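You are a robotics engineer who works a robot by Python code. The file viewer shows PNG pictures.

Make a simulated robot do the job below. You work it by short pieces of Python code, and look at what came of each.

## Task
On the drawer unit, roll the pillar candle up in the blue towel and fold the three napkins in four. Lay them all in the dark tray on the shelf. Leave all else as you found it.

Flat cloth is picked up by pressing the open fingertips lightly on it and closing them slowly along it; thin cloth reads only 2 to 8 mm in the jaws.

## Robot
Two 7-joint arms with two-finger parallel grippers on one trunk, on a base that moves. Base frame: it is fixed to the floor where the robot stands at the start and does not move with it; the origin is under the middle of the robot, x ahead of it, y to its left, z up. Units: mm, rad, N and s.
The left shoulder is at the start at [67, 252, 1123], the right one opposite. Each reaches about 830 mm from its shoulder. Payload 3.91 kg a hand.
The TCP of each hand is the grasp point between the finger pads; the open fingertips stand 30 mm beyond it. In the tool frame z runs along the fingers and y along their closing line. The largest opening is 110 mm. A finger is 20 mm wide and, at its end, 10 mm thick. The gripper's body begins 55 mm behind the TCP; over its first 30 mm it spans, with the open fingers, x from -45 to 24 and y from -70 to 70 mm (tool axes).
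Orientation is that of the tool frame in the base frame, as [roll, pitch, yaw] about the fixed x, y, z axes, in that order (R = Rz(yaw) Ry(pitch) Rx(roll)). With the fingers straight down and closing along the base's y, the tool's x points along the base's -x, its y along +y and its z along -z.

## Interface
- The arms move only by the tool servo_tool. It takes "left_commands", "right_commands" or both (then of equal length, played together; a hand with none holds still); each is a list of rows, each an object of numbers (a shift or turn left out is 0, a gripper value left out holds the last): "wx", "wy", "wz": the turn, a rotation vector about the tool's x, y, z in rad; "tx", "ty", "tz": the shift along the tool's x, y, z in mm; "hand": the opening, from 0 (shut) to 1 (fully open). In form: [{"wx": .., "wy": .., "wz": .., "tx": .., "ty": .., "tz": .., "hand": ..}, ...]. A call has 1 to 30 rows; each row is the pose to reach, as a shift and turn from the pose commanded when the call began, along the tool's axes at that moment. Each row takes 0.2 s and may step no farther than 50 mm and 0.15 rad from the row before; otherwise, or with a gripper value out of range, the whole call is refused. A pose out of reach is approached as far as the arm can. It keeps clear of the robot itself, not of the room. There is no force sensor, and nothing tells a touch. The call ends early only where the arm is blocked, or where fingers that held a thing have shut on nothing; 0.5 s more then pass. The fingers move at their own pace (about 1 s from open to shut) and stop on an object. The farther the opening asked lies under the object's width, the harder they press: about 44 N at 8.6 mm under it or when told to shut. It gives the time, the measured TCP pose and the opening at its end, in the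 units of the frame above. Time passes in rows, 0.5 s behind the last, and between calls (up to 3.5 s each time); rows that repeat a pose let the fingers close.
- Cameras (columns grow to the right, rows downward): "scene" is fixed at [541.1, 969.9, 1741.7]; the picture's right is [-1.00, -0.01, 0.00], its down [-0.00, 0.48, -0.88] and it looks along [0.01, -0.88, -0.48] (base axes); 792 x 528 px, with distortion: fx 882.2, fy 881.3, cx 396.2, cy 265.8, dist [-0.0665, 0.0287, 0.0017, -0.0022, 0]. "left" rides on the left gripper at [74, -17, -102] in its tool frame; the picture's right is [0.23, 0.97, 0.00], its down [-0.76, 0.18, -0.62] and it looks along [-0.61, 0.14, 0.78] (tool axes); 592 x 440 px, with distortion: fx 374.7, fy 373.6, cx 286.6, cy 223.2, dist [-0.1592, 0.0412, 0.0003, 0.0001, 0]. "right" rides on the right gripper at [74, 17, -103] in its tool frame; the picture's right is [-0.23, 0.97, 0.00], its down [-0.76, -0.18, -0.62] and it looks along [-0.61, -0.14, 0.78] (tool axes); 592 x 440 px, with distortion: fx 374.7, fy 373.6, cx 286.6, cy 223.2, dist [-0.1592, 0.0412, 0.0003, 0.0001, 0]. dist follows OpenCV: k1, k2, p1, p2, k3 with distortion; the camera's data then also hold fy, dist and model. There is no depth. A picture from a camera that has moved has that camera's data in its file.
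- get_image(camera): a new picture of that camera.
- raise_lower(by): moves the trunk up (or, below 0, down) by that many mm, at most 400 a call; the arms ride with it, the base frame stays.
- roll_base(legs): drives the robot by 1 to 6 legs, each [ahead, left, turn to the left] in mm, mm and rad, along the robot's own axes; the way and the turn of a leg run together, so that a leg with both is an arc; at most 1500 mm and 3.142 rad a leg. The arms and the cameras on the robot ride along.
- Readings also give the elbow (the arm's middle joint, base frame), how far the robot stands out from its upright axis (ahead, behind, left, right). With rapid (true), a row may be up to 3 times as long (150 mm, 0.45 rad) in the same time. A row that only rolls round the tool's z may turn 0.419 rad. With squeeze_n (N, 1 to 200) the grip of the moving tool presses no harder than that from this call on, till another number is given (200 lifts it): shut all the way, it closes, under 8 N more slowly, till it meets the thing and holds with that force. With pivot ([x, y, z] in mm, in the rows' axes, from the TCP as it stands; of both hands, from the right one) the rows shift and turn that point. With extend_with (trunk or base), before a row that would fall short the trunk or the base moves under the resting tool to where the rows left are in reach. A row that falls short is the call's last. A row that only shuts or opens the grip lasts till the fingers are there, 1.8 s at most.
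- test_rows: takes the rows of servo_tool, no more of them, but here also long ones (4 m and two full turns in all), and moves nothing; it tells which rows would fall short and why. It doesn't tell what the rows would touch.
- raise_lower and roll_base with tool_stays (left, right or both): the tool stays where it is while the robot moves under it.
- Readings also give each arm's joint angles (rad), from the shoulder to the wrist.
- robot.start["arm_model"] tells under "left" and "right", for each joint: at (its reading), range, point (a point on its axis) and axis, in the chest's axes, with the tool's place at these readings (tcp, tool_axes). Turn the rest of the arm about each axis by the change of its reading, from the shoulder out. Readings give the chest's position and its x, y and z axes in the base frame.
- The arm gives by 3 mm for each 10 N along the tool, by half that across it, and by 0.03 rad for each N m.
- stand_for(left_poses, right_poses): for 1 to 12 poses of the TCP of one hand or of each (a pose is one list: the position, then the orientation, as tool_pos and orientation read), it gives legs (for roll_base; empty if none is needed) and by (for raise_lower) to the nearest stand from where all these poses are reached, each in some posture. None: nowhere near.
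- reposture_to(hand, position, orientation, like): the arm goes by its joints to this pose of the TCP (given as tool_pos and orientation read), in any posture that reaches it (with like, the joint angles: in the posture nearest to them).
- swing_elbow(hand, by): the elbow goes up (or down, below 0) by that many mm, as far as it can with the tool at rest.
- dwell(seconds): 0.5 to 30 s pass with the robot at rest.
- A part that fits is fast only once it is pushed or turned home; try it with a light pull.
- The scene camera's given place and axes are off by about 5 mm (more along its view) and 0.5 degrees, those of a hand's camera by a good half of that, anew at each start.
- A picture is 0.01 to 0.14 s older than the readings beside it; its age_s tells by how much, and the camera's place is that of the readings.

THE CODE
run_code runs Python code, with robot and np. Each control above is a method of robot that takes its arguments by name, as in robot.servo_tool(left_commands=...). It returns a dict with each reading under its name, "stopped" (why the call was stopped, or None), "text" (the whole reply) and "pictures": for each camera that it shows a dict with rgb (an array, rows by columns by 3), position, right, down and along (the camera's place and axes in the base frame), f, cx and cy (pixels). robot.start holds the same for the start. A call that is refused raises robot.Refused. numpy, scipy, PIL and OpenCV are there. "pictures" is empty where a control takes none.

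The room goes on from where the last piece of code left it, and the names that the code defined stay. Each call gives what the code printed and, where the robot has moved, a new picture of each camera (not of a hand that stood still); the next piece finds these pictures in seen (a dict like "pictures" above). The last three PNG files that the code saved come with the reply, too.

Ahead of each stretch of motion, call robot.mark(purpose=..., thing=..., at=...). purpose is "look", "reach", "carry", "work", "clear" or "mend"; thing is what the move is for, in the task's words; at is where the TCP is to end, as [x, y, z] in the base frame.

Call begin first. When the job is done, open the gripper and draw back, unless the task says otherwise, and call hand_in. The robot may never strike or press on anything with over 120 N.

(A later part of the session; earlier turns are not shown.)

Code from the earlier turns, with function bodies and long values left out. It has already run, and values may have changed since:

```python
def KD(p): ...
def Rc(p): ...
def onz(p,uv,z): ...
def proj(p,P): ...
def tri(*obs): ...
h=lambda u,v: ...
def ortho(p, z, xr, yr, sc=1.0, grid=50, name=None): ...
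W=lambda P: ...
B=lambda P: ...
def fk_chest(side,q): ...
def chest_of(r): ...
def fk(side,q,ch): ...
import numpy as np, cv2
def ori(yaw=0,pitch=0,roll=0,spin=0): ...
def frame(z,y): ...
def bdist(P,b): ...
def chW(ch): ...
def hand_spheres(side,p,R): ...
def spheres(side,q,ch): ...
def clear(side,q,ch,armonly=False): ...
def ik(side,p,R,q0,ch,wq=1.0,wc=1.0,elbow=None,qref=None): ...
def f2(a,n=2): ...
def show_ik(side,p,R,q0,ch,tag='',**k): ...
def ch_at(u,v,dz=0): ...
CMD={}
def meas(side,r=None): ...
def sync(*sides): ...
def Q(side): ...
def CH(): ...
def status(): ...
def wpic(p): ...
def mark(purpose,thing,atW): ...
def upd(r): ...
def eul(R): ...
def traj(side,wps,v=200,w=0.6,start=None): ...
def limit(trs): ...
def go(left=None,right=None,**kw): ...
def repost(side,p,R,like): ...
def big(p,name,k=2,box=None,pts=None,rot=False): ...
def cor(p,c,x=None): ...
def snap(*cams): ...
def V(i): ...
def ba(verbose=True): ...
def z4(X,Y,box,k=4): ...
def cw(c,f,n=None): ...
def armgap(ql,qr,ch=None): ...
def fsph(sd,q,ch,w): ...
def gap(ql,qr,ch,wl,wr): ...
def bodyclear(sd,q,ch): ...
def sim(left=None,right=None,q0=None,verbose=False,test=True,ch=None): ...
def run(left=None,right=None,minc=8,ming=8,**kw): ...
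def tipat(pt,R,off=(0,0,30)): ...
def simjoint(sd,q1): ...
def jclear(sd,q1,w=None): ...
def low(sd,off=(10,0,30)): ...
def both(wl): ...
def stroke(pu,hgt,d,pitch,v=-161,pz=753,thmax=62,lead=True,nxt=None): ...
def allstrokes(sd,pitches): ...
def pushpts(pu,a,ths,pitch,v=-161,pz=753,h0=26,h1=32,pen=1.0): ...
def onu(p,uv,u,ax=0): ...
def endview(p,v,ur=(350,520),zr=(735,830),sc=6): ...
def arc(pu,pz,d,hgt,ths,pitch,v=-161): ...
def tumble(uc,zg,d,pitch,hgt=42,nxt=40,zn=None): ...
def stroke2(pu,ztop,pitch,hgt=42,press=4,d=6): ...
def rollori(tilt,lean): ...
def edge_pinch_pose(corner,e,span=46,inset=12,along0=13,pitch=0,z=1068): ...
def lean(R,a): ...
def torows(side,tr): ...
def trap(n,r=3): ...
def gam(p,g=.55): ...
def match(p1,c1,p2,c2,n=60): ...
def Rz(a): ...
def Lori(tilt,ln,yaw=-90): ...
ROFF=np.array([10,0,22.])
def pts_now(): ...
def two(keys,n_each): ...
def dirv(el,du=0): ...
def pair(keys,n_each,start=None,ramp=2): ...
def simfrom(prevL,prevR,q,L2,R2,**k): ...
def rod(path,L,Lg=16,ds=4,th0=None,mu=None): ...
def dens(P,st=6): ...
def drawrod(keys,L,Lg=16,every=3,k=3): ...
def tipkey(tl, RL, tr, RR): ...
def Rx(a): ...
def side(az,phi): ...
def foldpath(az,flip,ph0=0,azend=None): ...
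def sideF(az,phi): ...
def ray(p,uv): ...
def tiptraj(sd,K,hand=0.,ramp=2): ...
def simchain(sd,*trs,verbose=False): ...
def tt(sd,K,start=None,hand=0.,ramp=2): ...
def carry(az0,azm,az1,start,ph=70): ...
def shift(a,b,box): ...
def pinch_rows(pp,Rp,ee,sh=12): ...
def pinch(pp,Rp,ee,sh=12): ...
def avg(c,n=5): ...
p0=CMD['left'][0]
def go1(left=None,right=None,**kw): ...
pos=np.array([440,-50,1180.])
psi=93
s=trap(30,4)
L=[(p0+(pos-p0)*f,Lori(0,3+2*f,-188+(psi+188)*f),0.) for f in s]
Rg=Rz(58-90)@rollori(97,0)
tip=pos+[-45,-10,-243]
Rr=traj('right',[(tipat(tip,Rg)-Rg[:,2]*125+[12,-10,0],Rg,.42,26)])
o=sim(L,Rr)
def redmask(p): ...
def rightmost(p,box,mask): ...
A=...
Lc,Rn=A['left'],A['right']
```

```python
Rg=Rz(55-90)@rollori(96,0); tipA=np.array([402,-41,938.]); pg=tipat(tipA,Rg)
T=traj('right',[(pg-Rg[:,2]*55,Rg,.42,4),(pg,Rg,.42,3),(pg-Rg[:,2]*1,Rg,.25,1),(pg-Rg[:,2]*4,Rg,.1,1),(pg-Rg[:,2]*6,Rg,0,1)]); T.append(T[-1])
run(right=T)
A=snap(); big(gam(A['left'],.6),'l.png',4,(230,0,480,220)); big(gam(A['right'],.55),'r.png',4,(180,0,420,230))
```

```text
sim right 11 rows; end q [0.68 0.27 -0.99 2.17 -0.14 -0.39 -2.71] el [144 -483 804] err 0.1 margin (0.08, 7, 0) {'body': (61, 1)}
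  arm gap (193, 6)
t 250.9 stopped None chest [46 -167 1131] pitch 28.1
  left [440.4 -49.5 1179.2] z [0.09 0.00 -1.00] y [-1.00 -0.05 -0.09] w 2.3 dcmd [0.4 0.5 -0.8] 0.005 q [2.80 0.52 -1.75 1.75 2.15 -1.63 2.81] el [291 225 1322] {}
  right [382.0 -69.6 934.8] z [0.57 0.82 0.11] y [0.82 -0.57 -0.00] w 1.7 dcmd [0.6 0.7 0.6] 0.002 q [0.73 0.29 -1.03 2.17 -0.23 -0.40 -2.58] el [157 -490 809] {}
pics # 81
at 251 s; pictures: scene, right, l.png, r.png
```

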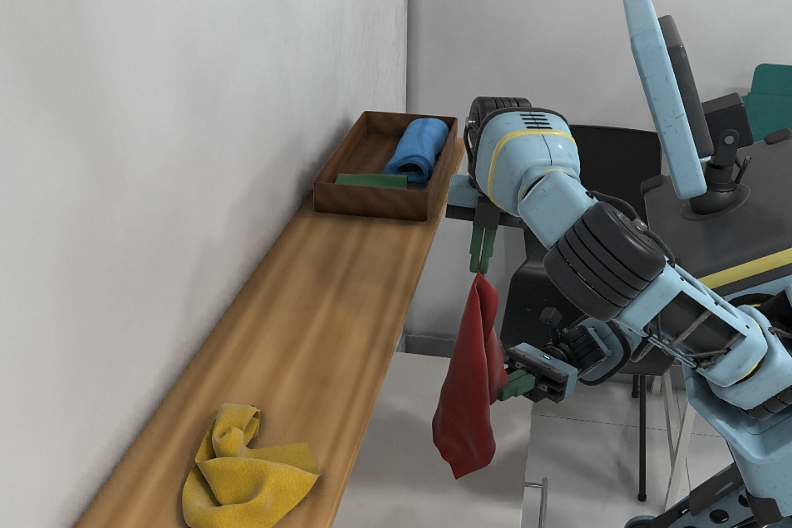

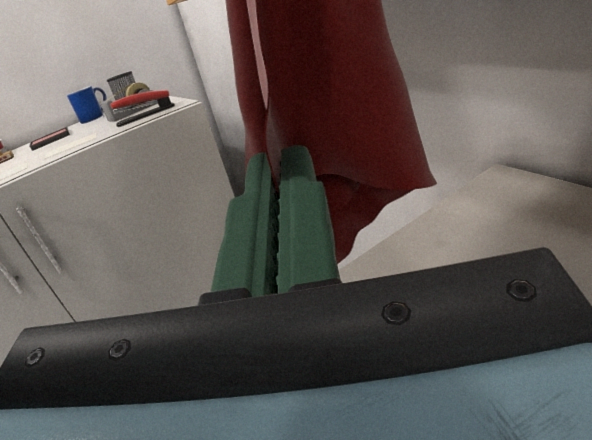

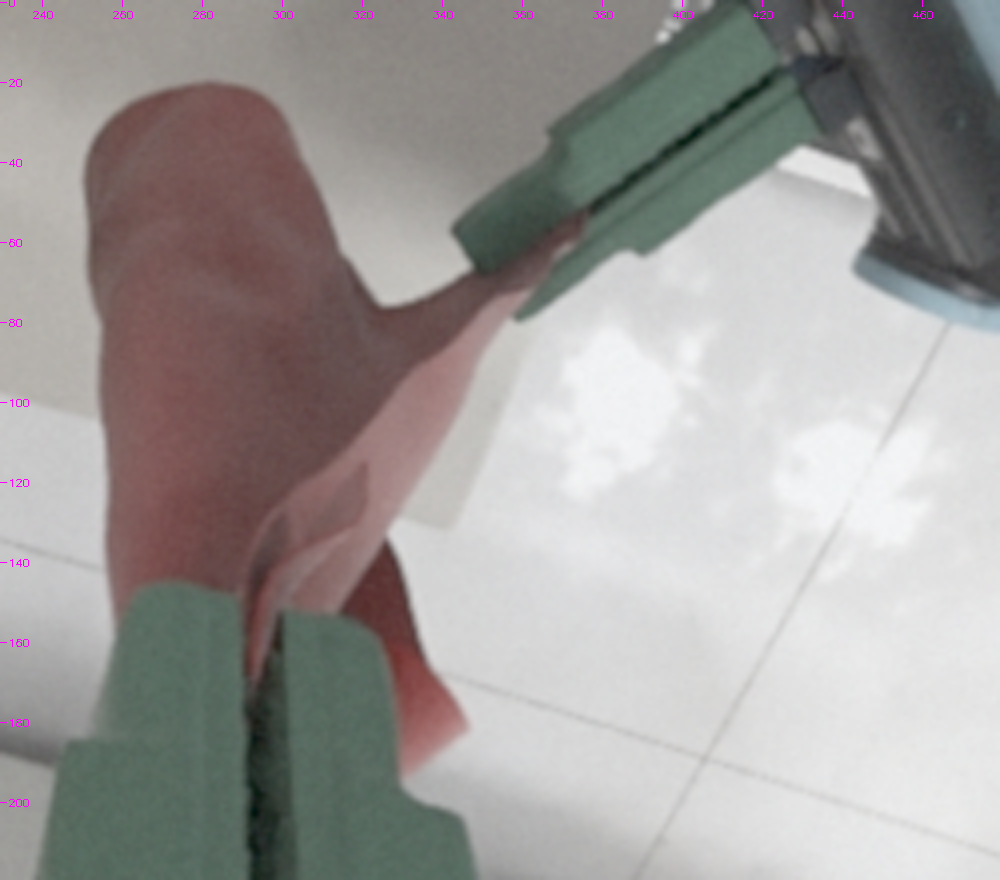

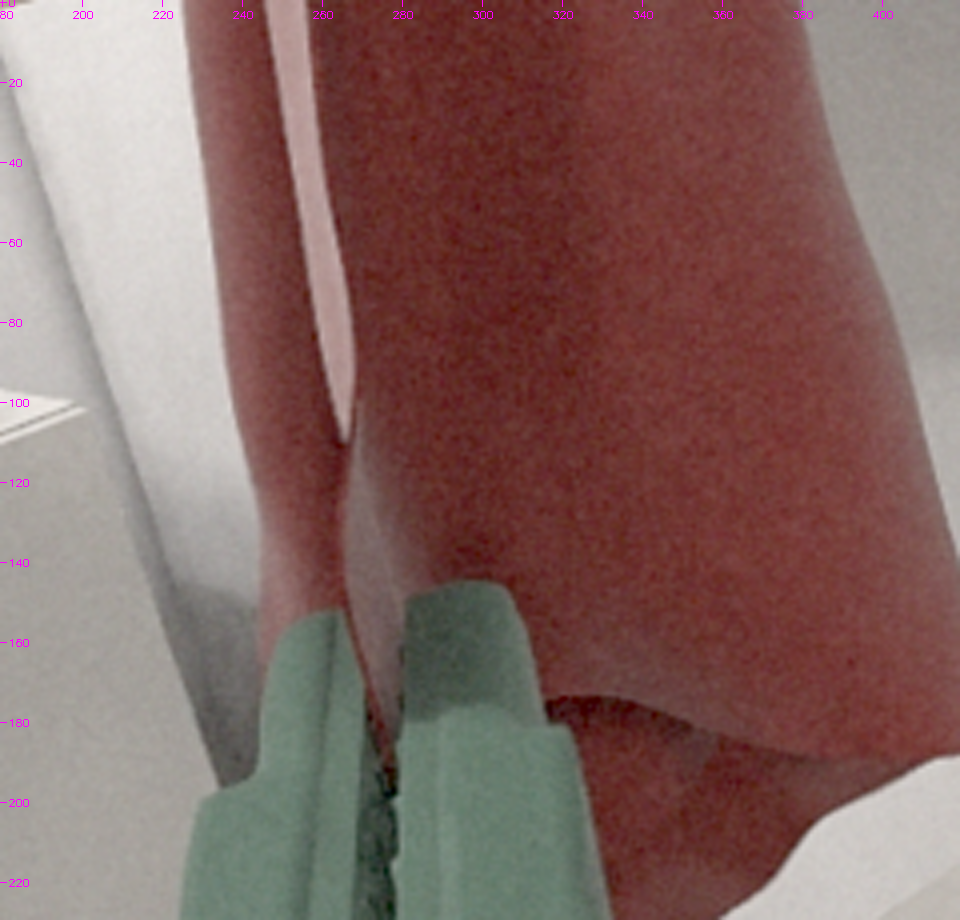

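```python
LOFF=np.array([0,0,30.])
a,b=pts_now(); print(f2(a,0),f2(b,0),np.linalg.norm(a-b))
def Lr(roll,ln,yaw=0): return lean(Rx(-roll)@ori(yaw),ln)    # roll>0: fingers tilt toward the other hand
L,Rr=two([((430,-100,1135),Lr(0,4,55),dirv(-45,-.25),205,Rz(-18)@rollori(78,0)),
          ((392,-165,1095),Lr(6,2,22),dirv(-16,-.08),206,Rz(-5)@rollori(54,0)),
          ((335,-204,1020),Lr(12,0,0),dirv(1),207,rollori(32,0))],[8,8,8])
o=sim(L,Rr,verbose=False)
st=(L[-1][0]+L[-1][1]@LOFF,L[-1][1],Rr[-1][0]+Rr[-1][1]@ROFF,Rr[-1][1])
keys=[tipkey((322,-204,990),Lr(12,0),(322,-420,990),rollori(32,0)),
      tipkey((330,-204,968),Lr(12,2),(330,-420,968),rollori(33,2)),
      tipkey((420,-204,940),Lr(15,12),(420,-420,940),rollori(36,12)),
      tipkey((510,-204,870),Lr(20,24),(510,-420,870),rollori(39,24)),
      tipkey((580,-204,782),Lr(22,32),(584,-420,781),rollori(40,28)),
      tipkey((490,-204,873),Lr(12,20),(491,-421,873),rollori(35,25)),
      tipkey((368,-202,758),Lr(5,5),(380,-420,761),rollori(30,27))]
L2,R2=pair(keys,[2,2,4,4,5,6,8],start=st); o2=simfrom(L,Rr,o['q'],L2,R2)
```

```text
[443 -50 1150] [393 -53 946] 209.5171518083468
sim left 24 rows; end q [2.37 0.27 -1.49 2.06 1.86 -1.37 1.80] el [376 147 1223] err 0.0 margin (0.19, 1, 0) {'body': (27, 23)}
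sim right 24 rows; end q [2.69 1.47 -1.94 2.35 -0.99 1.28 -0.72] el [120 -747 1149] err 1.3 margin (0.01, 3, 10) {}
  arm gap (156, 23)
sim left 31 rows; end q [1.96 0.14 -1.93 1.92 1.23 -1.19 1.86] el [394 105 1078] err 0.0 margin (0.37, 4, 4) {'shelf': (19, 18), 'unit': (73, 16), 'body': (26, 0)}
sim right 31 rows; end q [1.97 1.40 -2.22 2.29 -2.38 0.38 -0.45] el [143 -742 1096] err 0.2 margin (0.11, 4, 3) {'shelf': (41, 10), 'tray': (68, 10)}
  arm gap (144, 30)
at 252 s; pictures: scene
```

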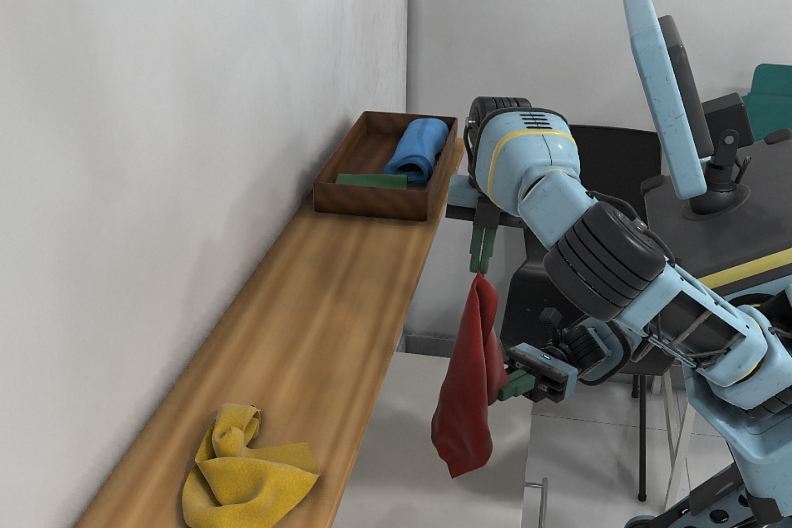

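```python
L,Rr=two([((436,-80,1142),Lr(0,4,66),dirv(-58,-.24),206,Rz(-6)@rollori(94,0)),
          ((420,-125,1125),Lr(2,4,42),dirv(-36,-.12),206,rollori(76,0)),
          ((388,-170,1085),Lr(8,2,18),dirv(-13,-.04),206,rollori(52,0)),
          ((338,-204,1020),Lr(14,-3,0),dirv(1),207,rollori(32,0))],[7,6,6,7])
o=sim(L,Rr,verbose=False)
o=sim(right=Rr,verbose=True,test=False)
```

```text
sim left 26 rows; end q [2.33 0.30 -1.47 2.04 1.89 -1.36 1.76] el [378 156 1211] err 0.0 margin (0.18, 1, 0) {'body': (34, 25)}
sim right 26 rows; end q [2.57 1.47 -1.82 2.34 -1.00 1.29 -0.71] el [123 -747 1146] err 0.1 margin (0.17, 4, 25) {'shelf': (77, 13)}
  arm gap (160, 25)
0 right [382 -78 935] [0.75 0.34 -1.04 2.18 -0.20 -0.39 -2.57] [163 -504 814] 0.0 {}
1 right [382 -93 936] [0.81 0.42 -1.05 2.20 -0.12 -0.34 -2.54] [177 -531 828] 0.0 {}
2 right [383 -116 939] [0.90 0.54 -1.08 2.23 -0.03 -0.26 -2.50] [196 -568 854] 0.0 {}
3 right [384 -138 943] [1.00 0.66 -1.13 2.24 0.05 -0.15 -2.46] [211 -602 884] 0.0 {}
4 right [384 -159 947] [1.11 0.77 -1.20 2.23 0.11 -0.03 -2.41] [224 -630 918] 0.0 {}
5 right [385 -179 952] [1.24 0.86 -1.30 2.22 0.14 0.10 -2.35] [233 -652 953] 0.0 {}
6 right [385 -199 958] [1.37 0.93 -1.39 2.20 0.13 0.23 -2.26] [238 -668 984] 0.0 {}
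7 right [386 -218 964] [1.49 1.00 -1.48 2.19 0.10 0.31 -2.17] [239 -681 1012] 0.0 {}
8 right [387 -237 971] [1.62 1.06 -1.57 2.21 0.06 0.35 -2.07] [234 -694 1041] 0.0 {}
9 right [389 -258 978] [1.75 1.12 -1.66 2.21 -0.01 0.40 -1.95] [227 -705 1066] 0.0 {}
10 right [392 -278 985] [1.87 1.17 -1.74 2.20 -0.10 0.46 -1.83] [218 -713 1087] 0.0 {}
11 right [394 -297 993] [1.98 1.21 -1.80 2.19 -0.19 0.53 -1.70] [207 -720 1103] 0.0 {}
12 right [395 -314 1000] [2.07 1.25 -1.83 2.18 -0.27 0.60 -1.59] [197 -725 1115] 0.0 {}
13 right [395 -331 1009] [2.16 1.29 -1.87 2.19 -0.39 0.66 -1.45] [184 -730 1125] 0.0 {}
14 right [393 -348 1018] [2.25 1.33 -1.88 2.19 -0.49 0.73 -1.32] [171 -735 1133] 0.0 {}
15 right [390 -364 1028] [2.32 1.36 -1.88 2.20 -0.58 0.81 -1.20] [160 -738 1137] 0.0 {}
16 right [386 -378 1036] [2.38 1.39 -1.87 2.20 -0.65 0.89 -1.10] [152 -740 1141] 0.0 {}
17 right [382 -389 1042] [2.42 1.40 -1.86 2.20 -0.72 0.97 -1.02] [146 -742 1144] 0.0 {}
18 right [377 -398 1045] [2.46 1.41 -1.85 2.21 -0.77 1.03 -0.95] [142 -743 1145] 0.0 {}
19 right [372 -405 1047] [2.49 1.43 -1.84 2.22 -0.81 1.08 -0.91] [138 -744 1146] 0.0 {}
20 right [367 -412 1048] [2.51 1.44 -1.83 2.24 -0.85 1.13 -0.87] [134 -744 1147] 0.0 {}
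21 right [360 -418 1047] [2.53 1.45 -1.83 2.26 -0.88 1.18 -0.83] [131 -745 1147] 0.0 {}
22 right [353 -423 1045] [2.54 1.45 -1.82 2.28 -0.92 1.22 -0.79] [128 -746 1147] 0.0 {}
23 right [346 -428 1042] [2.56 1.46 -1.82 2.31 -0.96 1.26 -0.75] [125 -746 1146] 0.0 {}
24 right [341 -430 1039] [2.56 1.47 -1.82 2.33 -0.98 1.28 -0.73] [124 -746 1146] 0.0 {}
25 right [338 -431 1037] [2.57 1.47 -1.82 2.34 -1.00 1.29 -0.71] [123 -747 1146] 0.0 {}
sim right 26 rows; end q [2.57 1.47 -1.82 2.34 -1.00 1.29 -0.71] el [123 -747 1146] err 0.1 margin (0.17, 4, 25) {'shelf': (77, 13)}
  arm gap (201, 0)
at 252 s; pictures: scene
```

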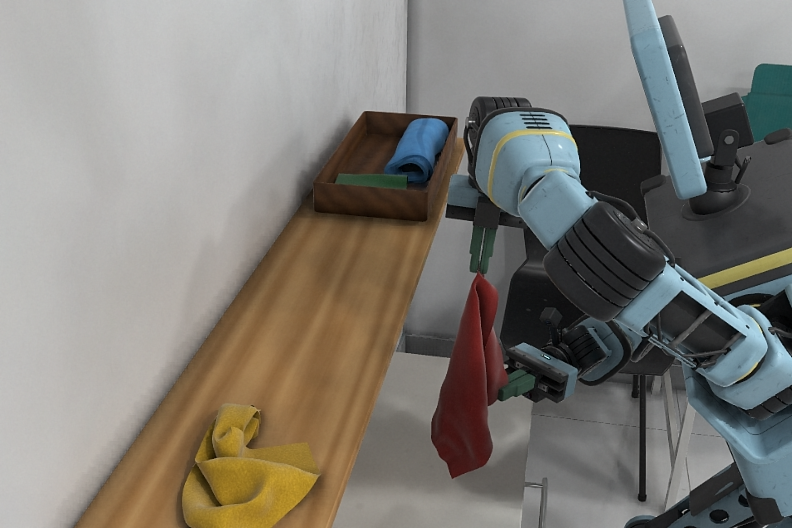

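```python
mark('work','red napkin',Rr[-1][0])
run(L,Rr)
upd(robot.dwell(seconds=1))
A=snap()
big(gam(A['scene'],.7),'s.png',3,(400,150,700,480)); big(gam(A['left'],.7),'l.png',2); big(gam(A['right'],.7),'r.png',2)
```

```text
sim left 26 rows; end q [2.33 0.30 -1.47 2.04 1.89 -1.36 1.76] el [378 156 1211] err 0.0 margin (0.18, 1, 0) {'body': (34, 25)}
sim right 26 rows; end q [2.57 1.47 -1.82 2.34 -1.00 1.29 -0.71] el [123 -747 1146] err 0.1 margin (0.17, 4, 25) {'shelf': (77, 13)}
  arm gap (160, 25)
t 257.4 stopped None chest [46 -167 1132] pitch 28.0
  left [339.4 -196.7 1049.2] z [-0.05 -0.25 -0.97] y [-0.02 0.97 -0.24] w 2.3 dcmd [-0.1 0.1 0.1] 0.005 q [2.39 0.31 -1.53 2.04 1.92 -1.29 1.75] el [372 158 1230] {}
  right [338.1 -430.1 1036.7] z [0.00 0.53 -0.85] y [1.00 -0.01 -0.00] w 1.7 dcmd [0.1 1.0 -0.3] 0.006 q [2.59 1.47 -1.85 2.34 -1.00 1.28 -0.71] el [123 -746 1148] {}
pics # 82
at 258 s; pictures: scene, right, left, s.png, l.png, r.png
```

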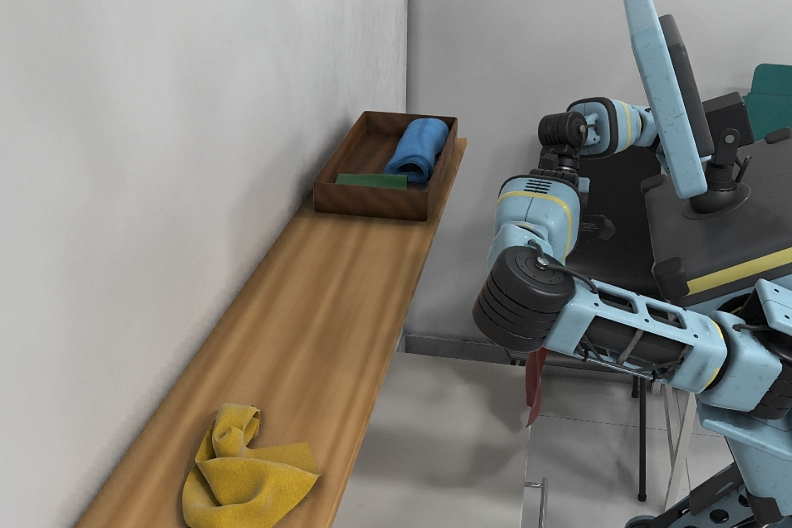

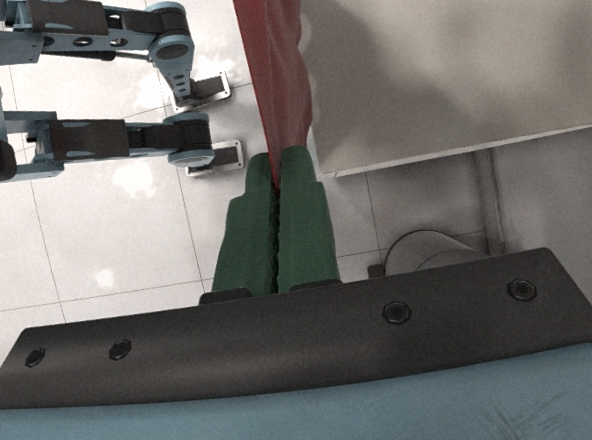

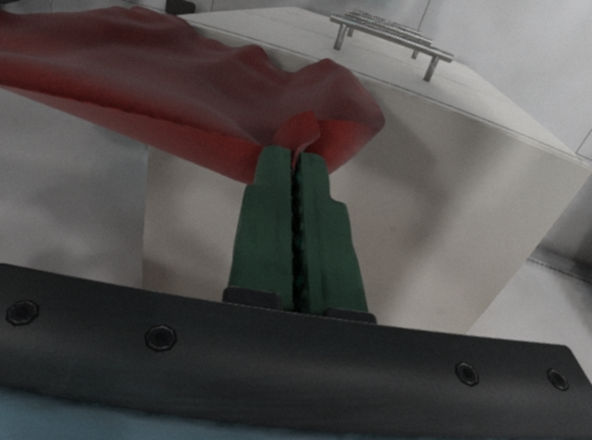

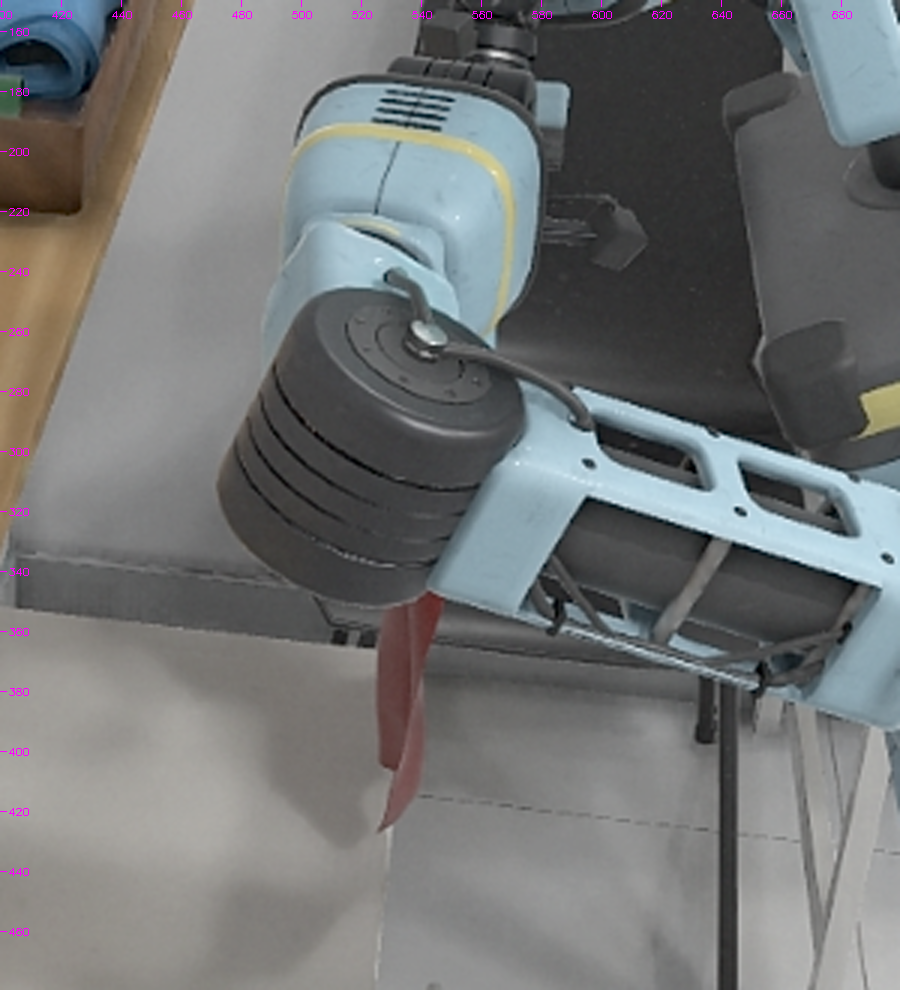

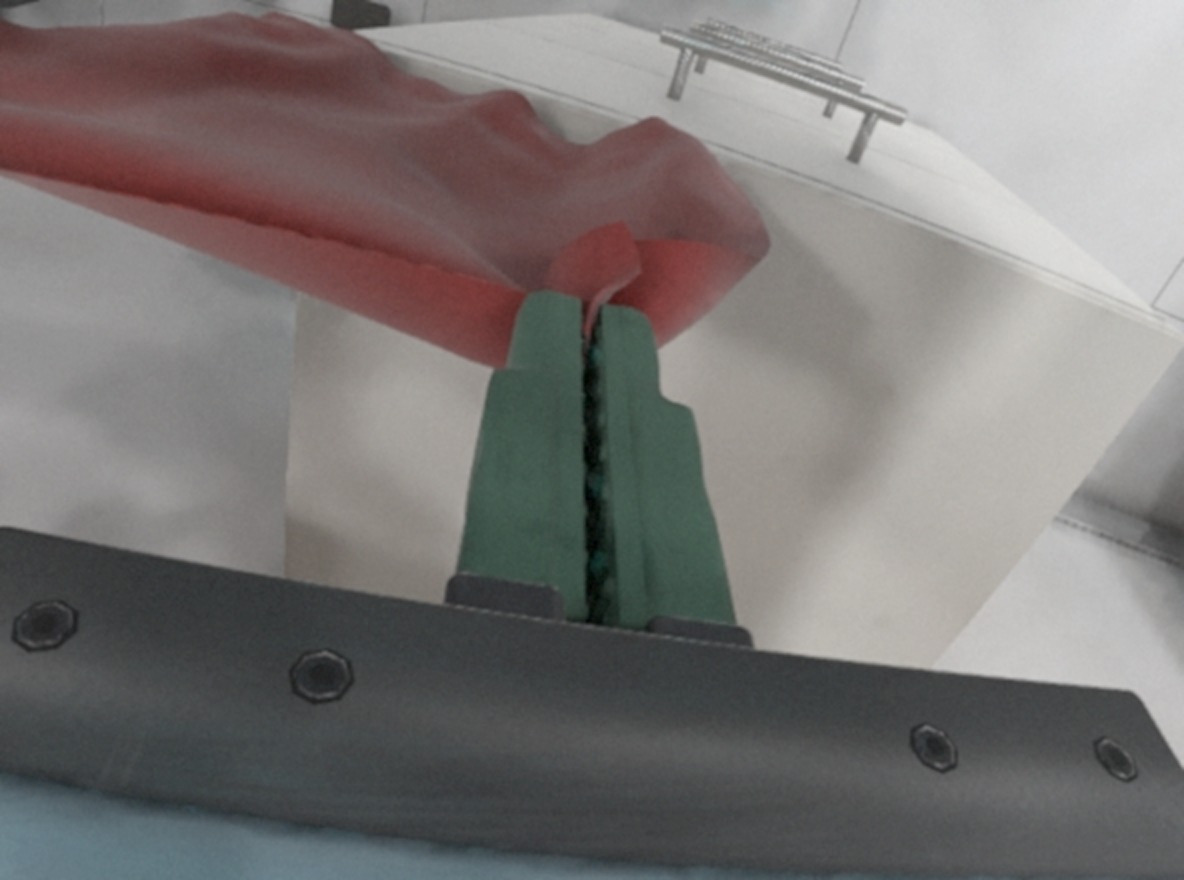

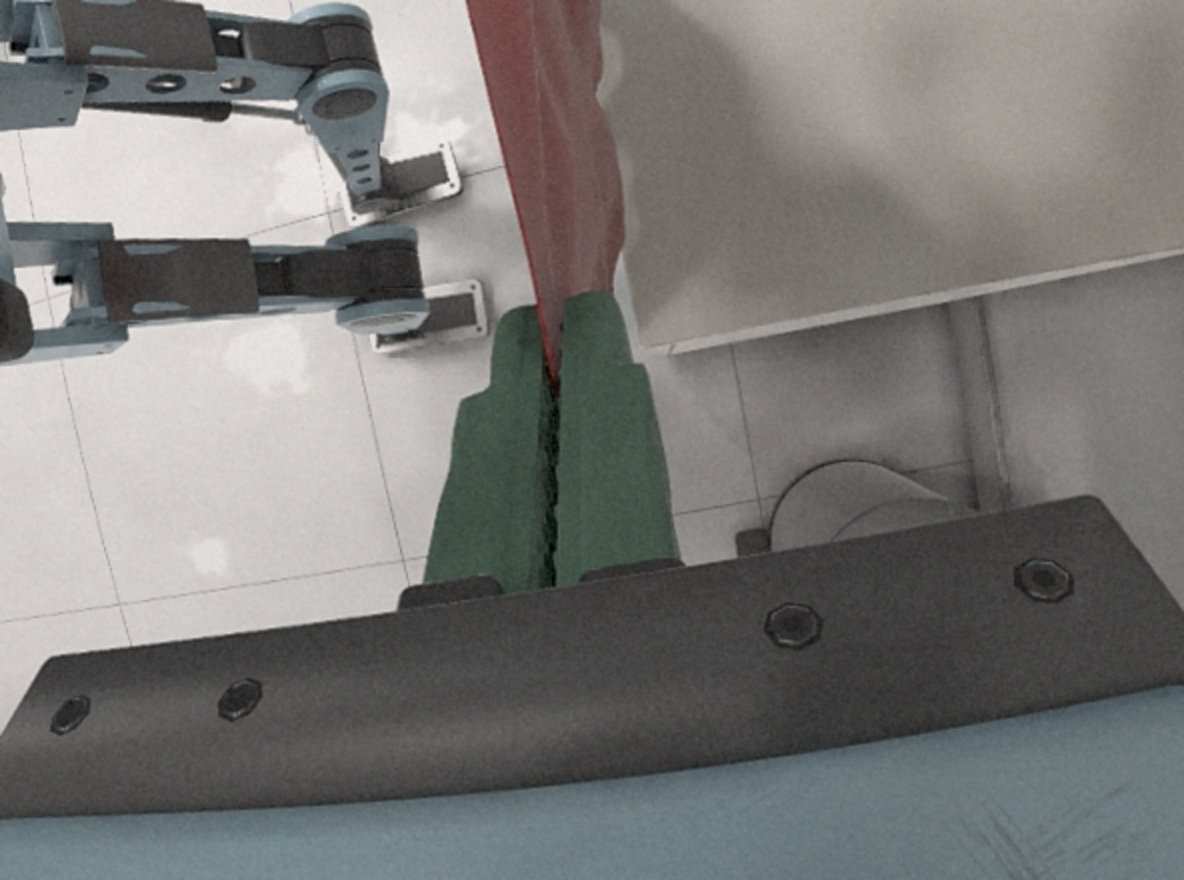

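```python
S,Lc=A['scene'],A['left']
for u in [(768,245),(655,118),(715,160),(740,205)]: print(u,tri((Lc,h(*u)),(S,(526,427)))[:2])
print([f2(onz(Lc,h(*u),775),0) for u in [(768,245),(655,118),(580,145),(515,92),(270,14),(150,22),(0,22)]])
big(gam(Lc,.55),'l.png',5,(240,40,410,200))
```

```text
(768, 245) (array([ 361.7, -154.5,  801.9]), [6.8, 6.8])
(655, 118) (array([ 348.4, -229.5,  738. ]), [6.8, 6.8])
(715, 160) (array([ 351. , -192.3,  768. ]), [4.3, 4.3])
(740, 205) (array([ 357.3, -173.1,  785.3]), [2.2, 2.2])
['[376 -153 775]', '[335 -225 775]', '[358 -257 775]', '[343 -294 775]', '[337 -432 775]', '[356 -508 775]', '[377 -620 775]']
at 258 s; pictures: l.png
```

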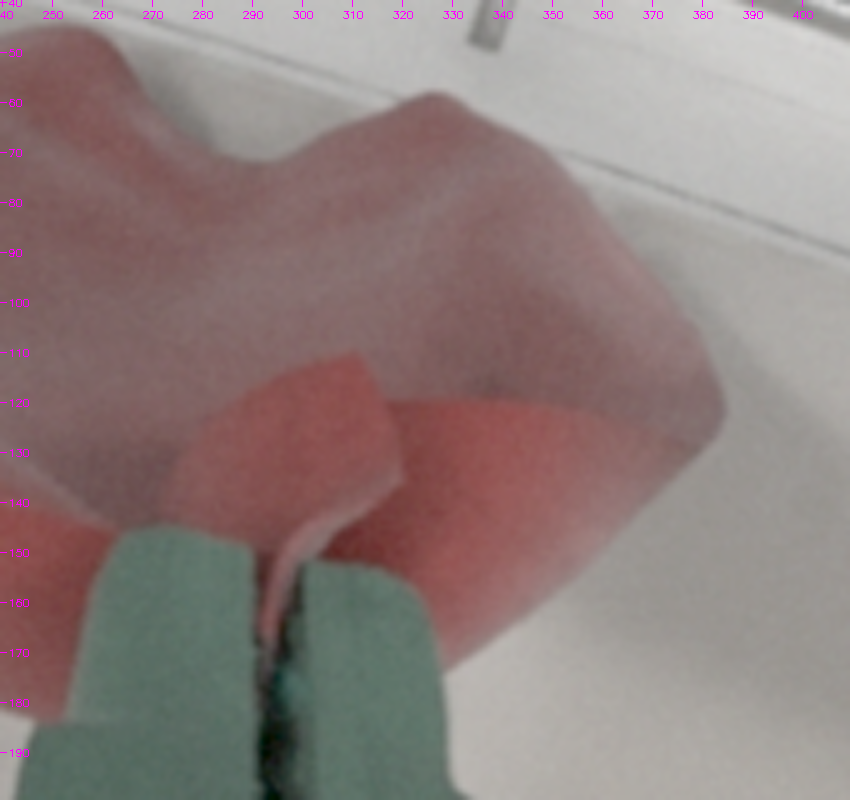

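```python
keys=[tipkey((319,-203,995),Lr(14,-3),(319,-419,990),rollori(32,-2)),
      tipkey((326,-204,965),Lr(14,0),(326,-419,962),rollori(33,2)),
      tipkey((420,-204,935),Lr(16,12),(422,-419,935),rollori(36,12)),
      tipkey((505,-204,865),Lr(20,24),(510,-419,866),rollori(39,24)),
      tipkey((572,-205,785),Lr(22,30),(581,-420,781),rollori(40,28))]
L,Rr=pair(keys,[3,2,4,4,6]); print([round(np.linalg.norm(k[0]-k[2])) for k in keys])
mark('work','red napkin',Rr[-1][0])
run(L,Rr)
A=snap()
big(gam(A['scene'],.7),'s.png',4,(380,300,600,480)); big(gam(A['left'],.7),'l.png',2); big(gam(A['right'],.7),'r.png',2)
```

```text
[212, 211, 212, 213, 213]
sim left 19 rows; end q [1.98 0.27 -1.96 1.62 0.86 -0.75 1.64] el [389 149 1085] err 0.0 margin (0.36, 4, 5) {'shelf': (22, 16), 'unit': (77, 18), 'body': (28, 2)}
sim right 19 rows; end q [1.83 1.02 -1.83 1.55 -0.88 0.48 -1.79] el [257 -686 1069] err 0.1 margin (0.1, 4, 4) {'shelf': (43, 10), 'tray': (70, 10)}
  arm gap (161, 0)
t 262.7 stopped None chest [46 -167 1132] pitch 28.0
  left [557.4 -196.1 808.4] z [0.46 -0.38 -0.80] y [0.19 0.92 -0.33] w 2.3 dcmd [-0.7 -2.3 -0.7] 0.011 q [1.97 0.27 -1.94 1.62 0.86 -0.75 1.63] el [389 149 1081] {'shelf': 26}
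  right [570.1 -436.5 800.6] z [0.35 0.64 -0.68] y [0.89 -0.00 0.46] w 1.7 dcmd [-0.2 2.8 -0.7] 0.009 q [1.83 1.01 -1.84 1.55 -0.87 0.48 -1.78] el [259 -685 1070] {'shelf': 59}
pics # 83
at 263 s; pictures: scene, right, left, s.png, l.png, r.png
```

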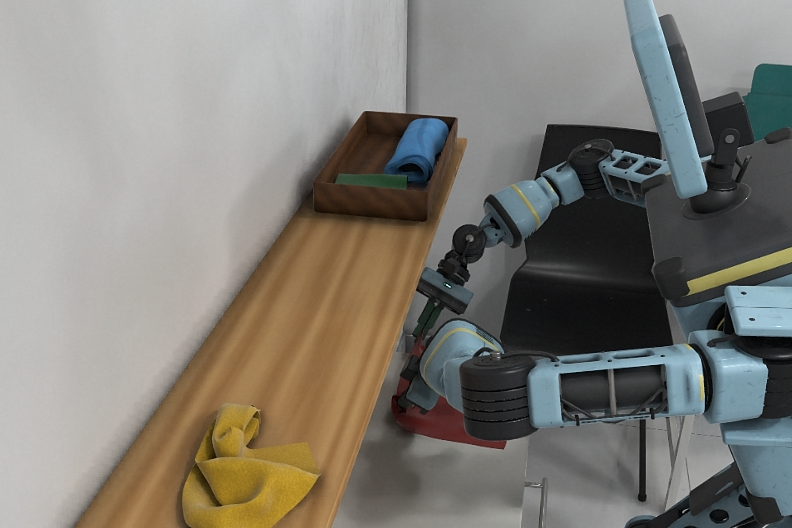

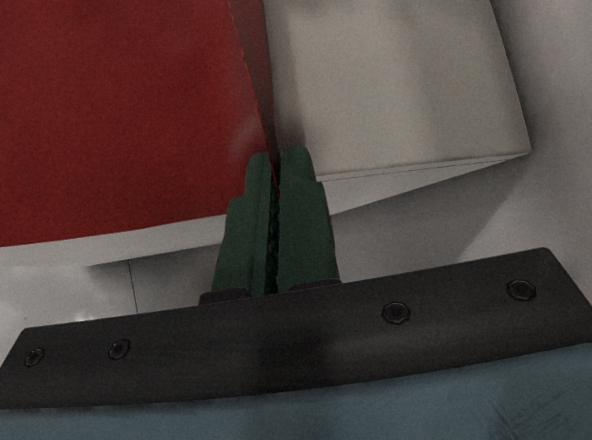

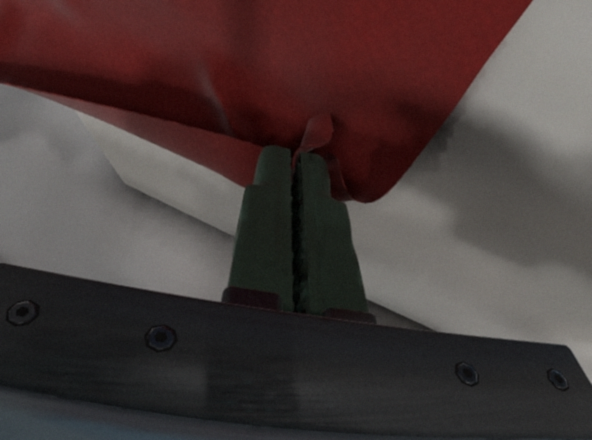

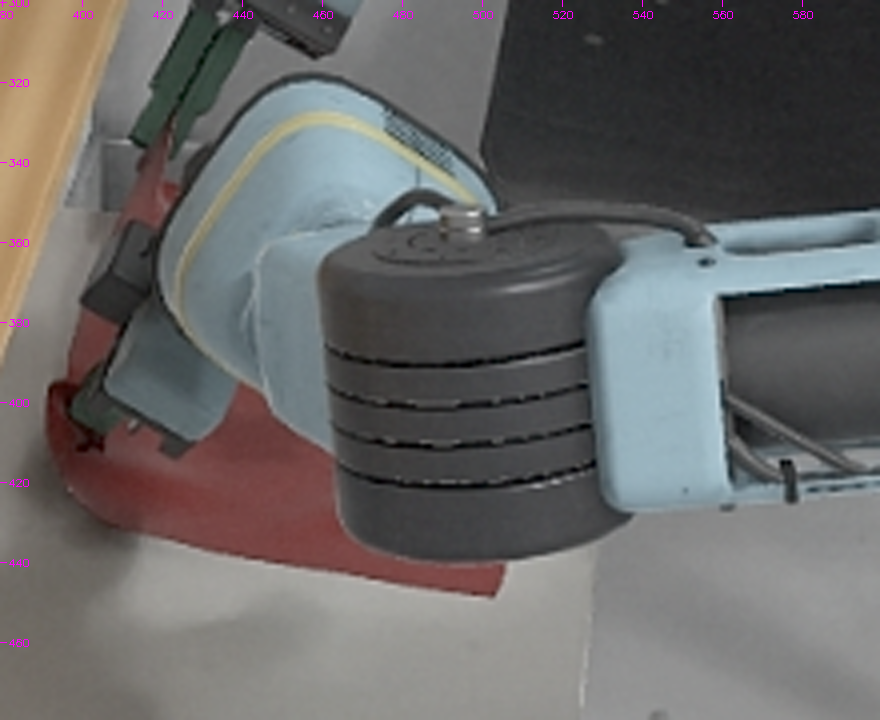

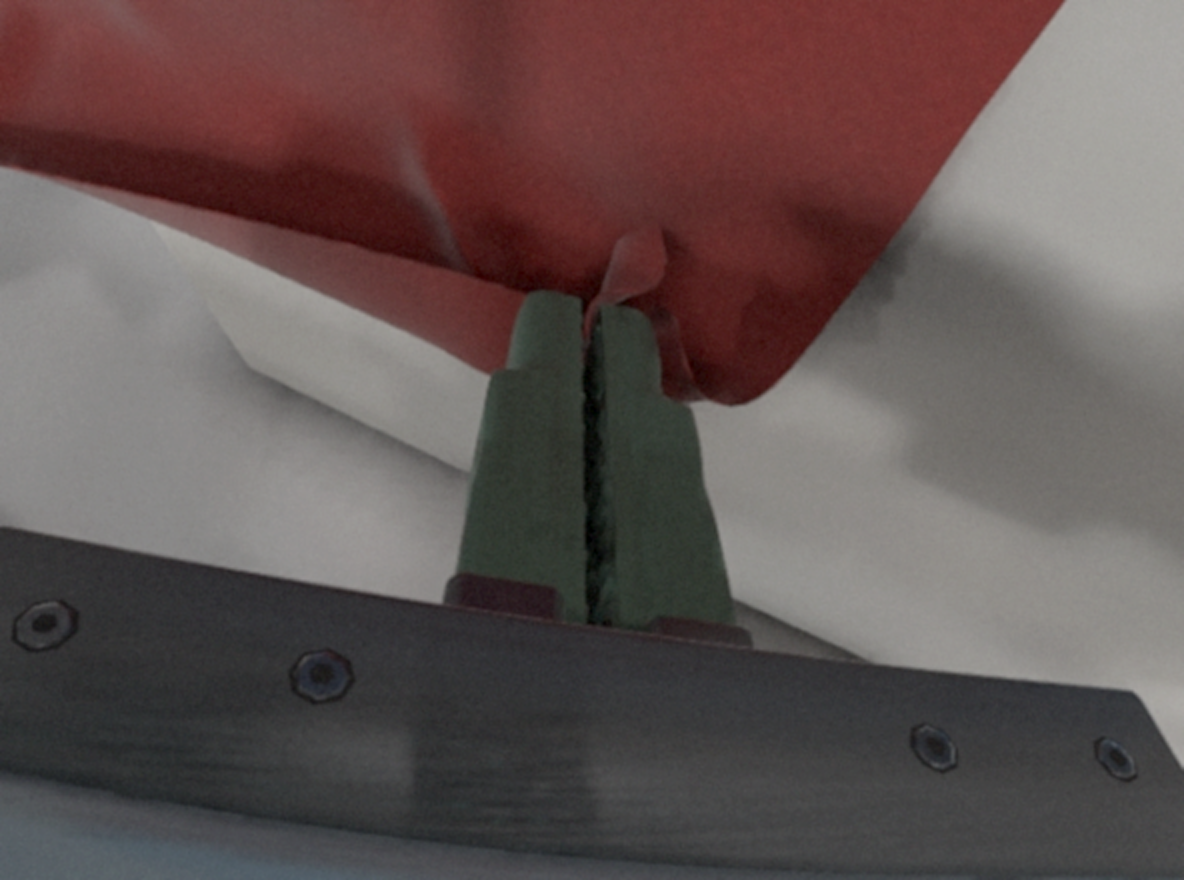

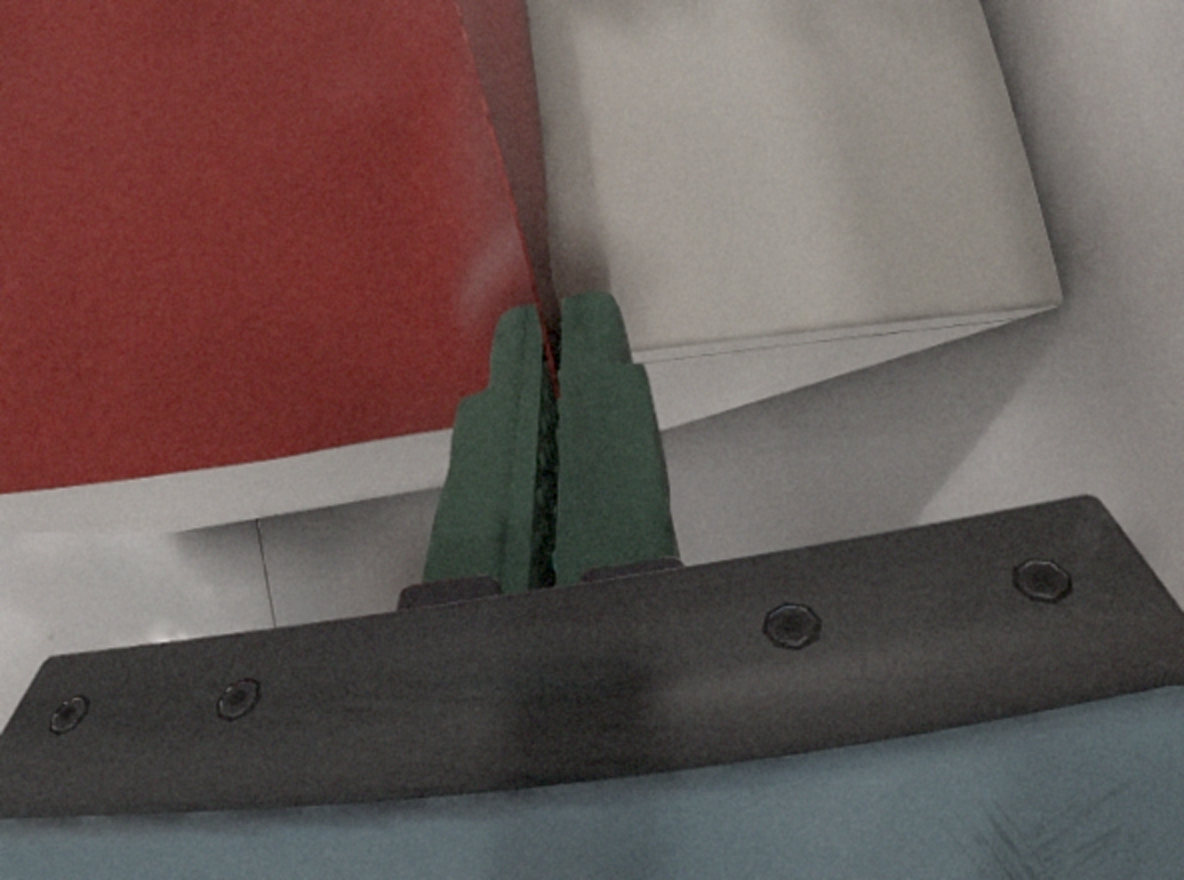

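```python
S,Lc,Rn=A['scene'],A['left'],A['right']
print('scene left edge',[f2(onz(S,u,750.5),0) for u in [(503,449),(470,444),(440,439),(415,433)]],'hem',f2(onz(S,(505.5,440),750.5),0))
print('left cam edge',[f2(onz(Lc,h(*u),751),0) for u in [(1063,0),(980,115),(900,235)]])
print('right edge',[f2(onz(Rn,h(*u),746),0) for u in [(0,493),(250,462),(450,430)]],'table',f2(onz(Rn,h(640,346),749.5),0),f2(onz(Rn,h(1000,306),749.5),0))
```

```text
scene left edge ['[391 -149 750]', '[448 -151 750]', '[501 -155 750]', '[546 -163 750]'] hem [388 -174 750]
left cam edge ['[499 -158 751]', '[519 -160 751]', '[548 -162 751]']
right edge ['[463 -428 746]', '[516 -430 746]', '[561 -430 746]'] table [612 -416 750] [746 -416 750]
at 263 s; pictures: none, as the robot has not moved
```

```python
def dists(k):
    tl=np.array(k[0])-k[1]@LOFF; tr=np.array(k[2])-k[3]@ROFF
    return [round(float(np.linalg.norm(tl+k[1]@np.array(a)-tr-k[3]@np.array(b)))) for a,b in (((10,0,30),(10,0,8)),((-10,0,30),(10,0,28)),((0,0,30),(10,0,22)))]
pl,Rl=meas('left'); pr,Rr_=meas('right'); print('now',dists((pl+Rl@LOFF,Rl,pr+Rr_@ROFF,Rr_)))
keys=[tipkey((580,-224,783),Lr(24,32),(614,-431,781),rollori(40,30))]; print(dists(keys[0]))
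L,Rr=pair(keys,[4],ramp=1)
run(L,Rr)
A=snap()
big(gam(A['scene'],.7),'s.png',4,(380,300,600,480)); big(gam(A['right'],.7),'r.png',2)
S,Lc,Rn=A['scene'],A['left'],A['right']
```

```text
now [217, 203, 207]
[217, 202, 207]
sim left 4 rows; end q [1.94 0.24 -1.93 1.57 0.80 -0.73 1.65] el [390 137 1073] err 0.0 margin (0.62, 3, 0) {'shelf': (27, 0), 'unit': (71, 3)}
sim right 4 rows; end q [1.78 0.96 -1.76 1.40 -0.80 0.54 -1.91] el [270 -674 1059] err 0.0 margin (0.74, 3, 0) {'shelf': (46, 3), 'tray': (73, 3)}
  arm gap (192, 3)
t 264.0 stopped None chest [46 -166 1132] pitch 28.0
  left [565.3 -212.2 805.8] z [0.48 -0.41 -0.77] y [0.22 0.91 -0.35] w 2.3 dcmd [-0.2 -0.4 -0.4] 0.005 q [1.95 0.24 -1.94 1.57 0.80 -0.72 1.66] el [390 137 1075] {'shelf': 29}
  right [602.4 -448.5 800.1] z [0.38 0.64 -0.66] y [0.87 -0.00 0.49] w 1.7 dcmd [-0.1 1.8 -0.8] 0.006 q [1.78 0.96 -1.75 1.40 -0.81 0.55 -1.90] el [270 -673 1057] {'shelf': 46}
pics # 84
at 264 s; pictures: scene, right, left, s.png, r.png
```

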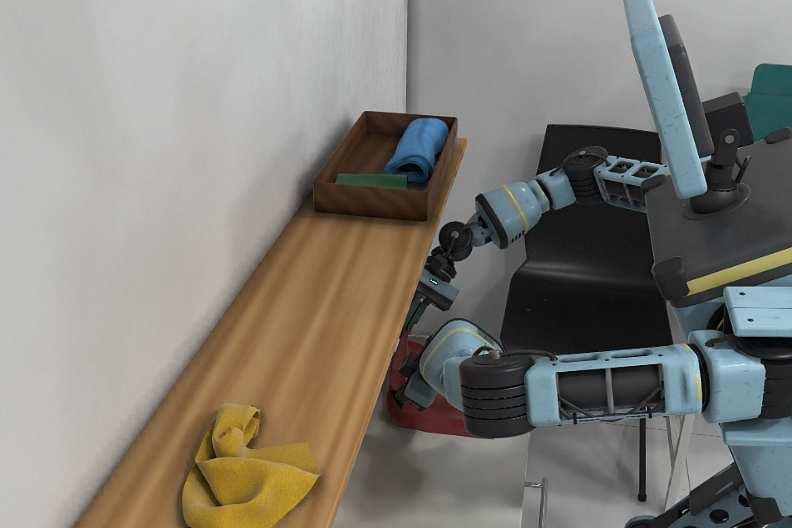

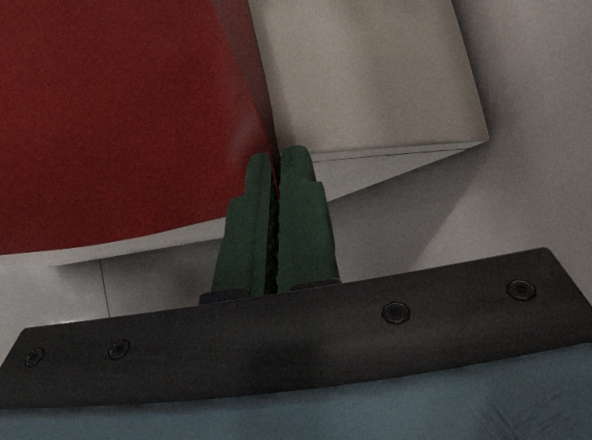

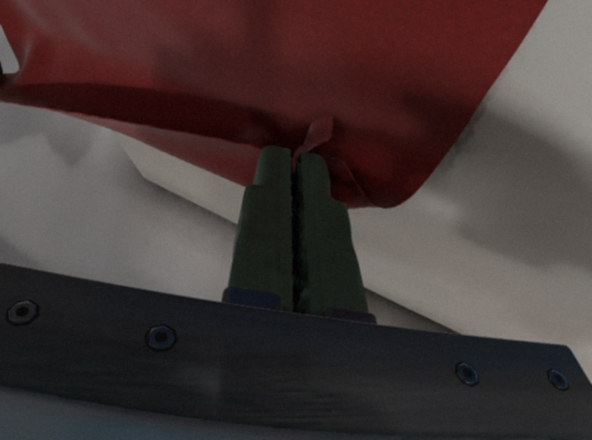

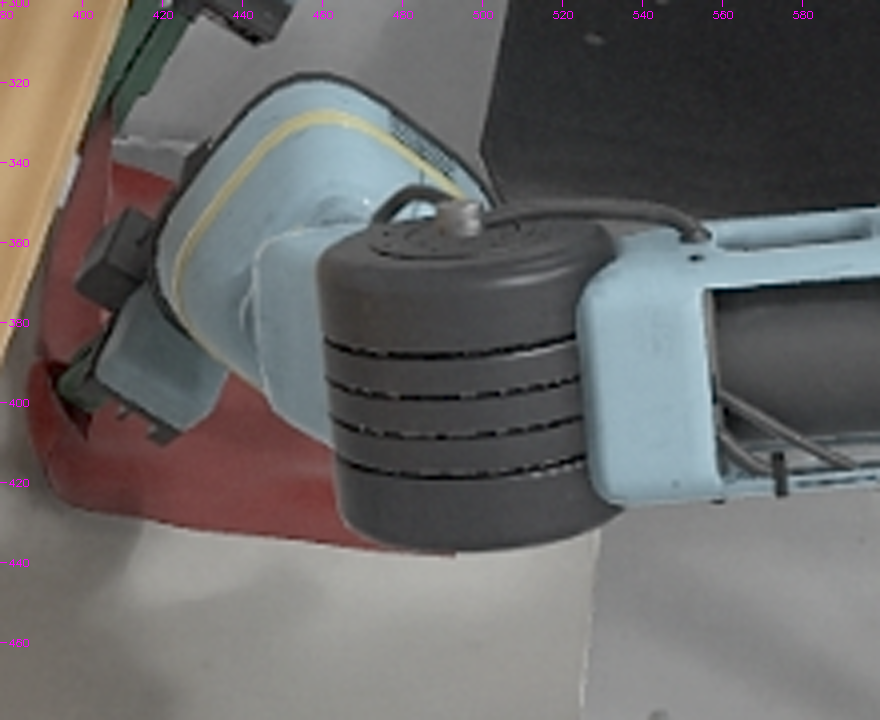

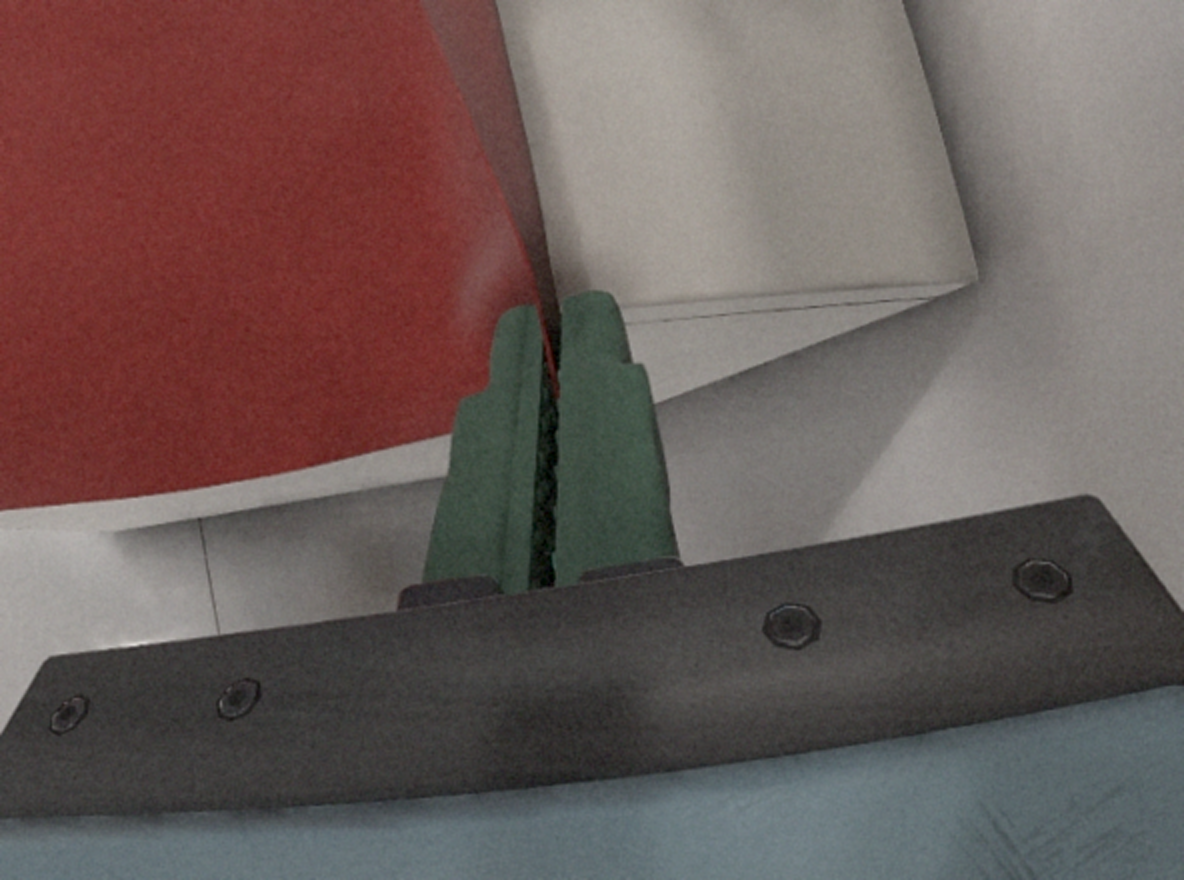

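```python
print('scene left edge',[f2(onz(S,u,750.5),0) for u in [(493,438.5),(465,436),(440,433),(415,429),(398,426)]])
print('left cam edge',[f2(onz(Lc,u,751),0) for u in [(546,0),(500,70),(455,140)]])
print('right edge',[f2(onz(Rn,h(*u),742),0) for u in [(0,512),(200,487),(450,436)]],'table',f2(onz(Rn,h(630,308),749.5),0))
```

```text
scene left edge ['[410 -174 750]', '[459 -171 750]', '[503 -171 750]', '[548 -174 750]', '[579 -176 750]']
left cam edge ['[506 -174 751]', '[529 -174 751]', '[564 -174 751]']
right edge ['[497 -445 742]', '[539 -446 742]', '[596 -443 742]'] table [646 -418 750]
at 264 s; pictures: none, as the robot has not moved
```

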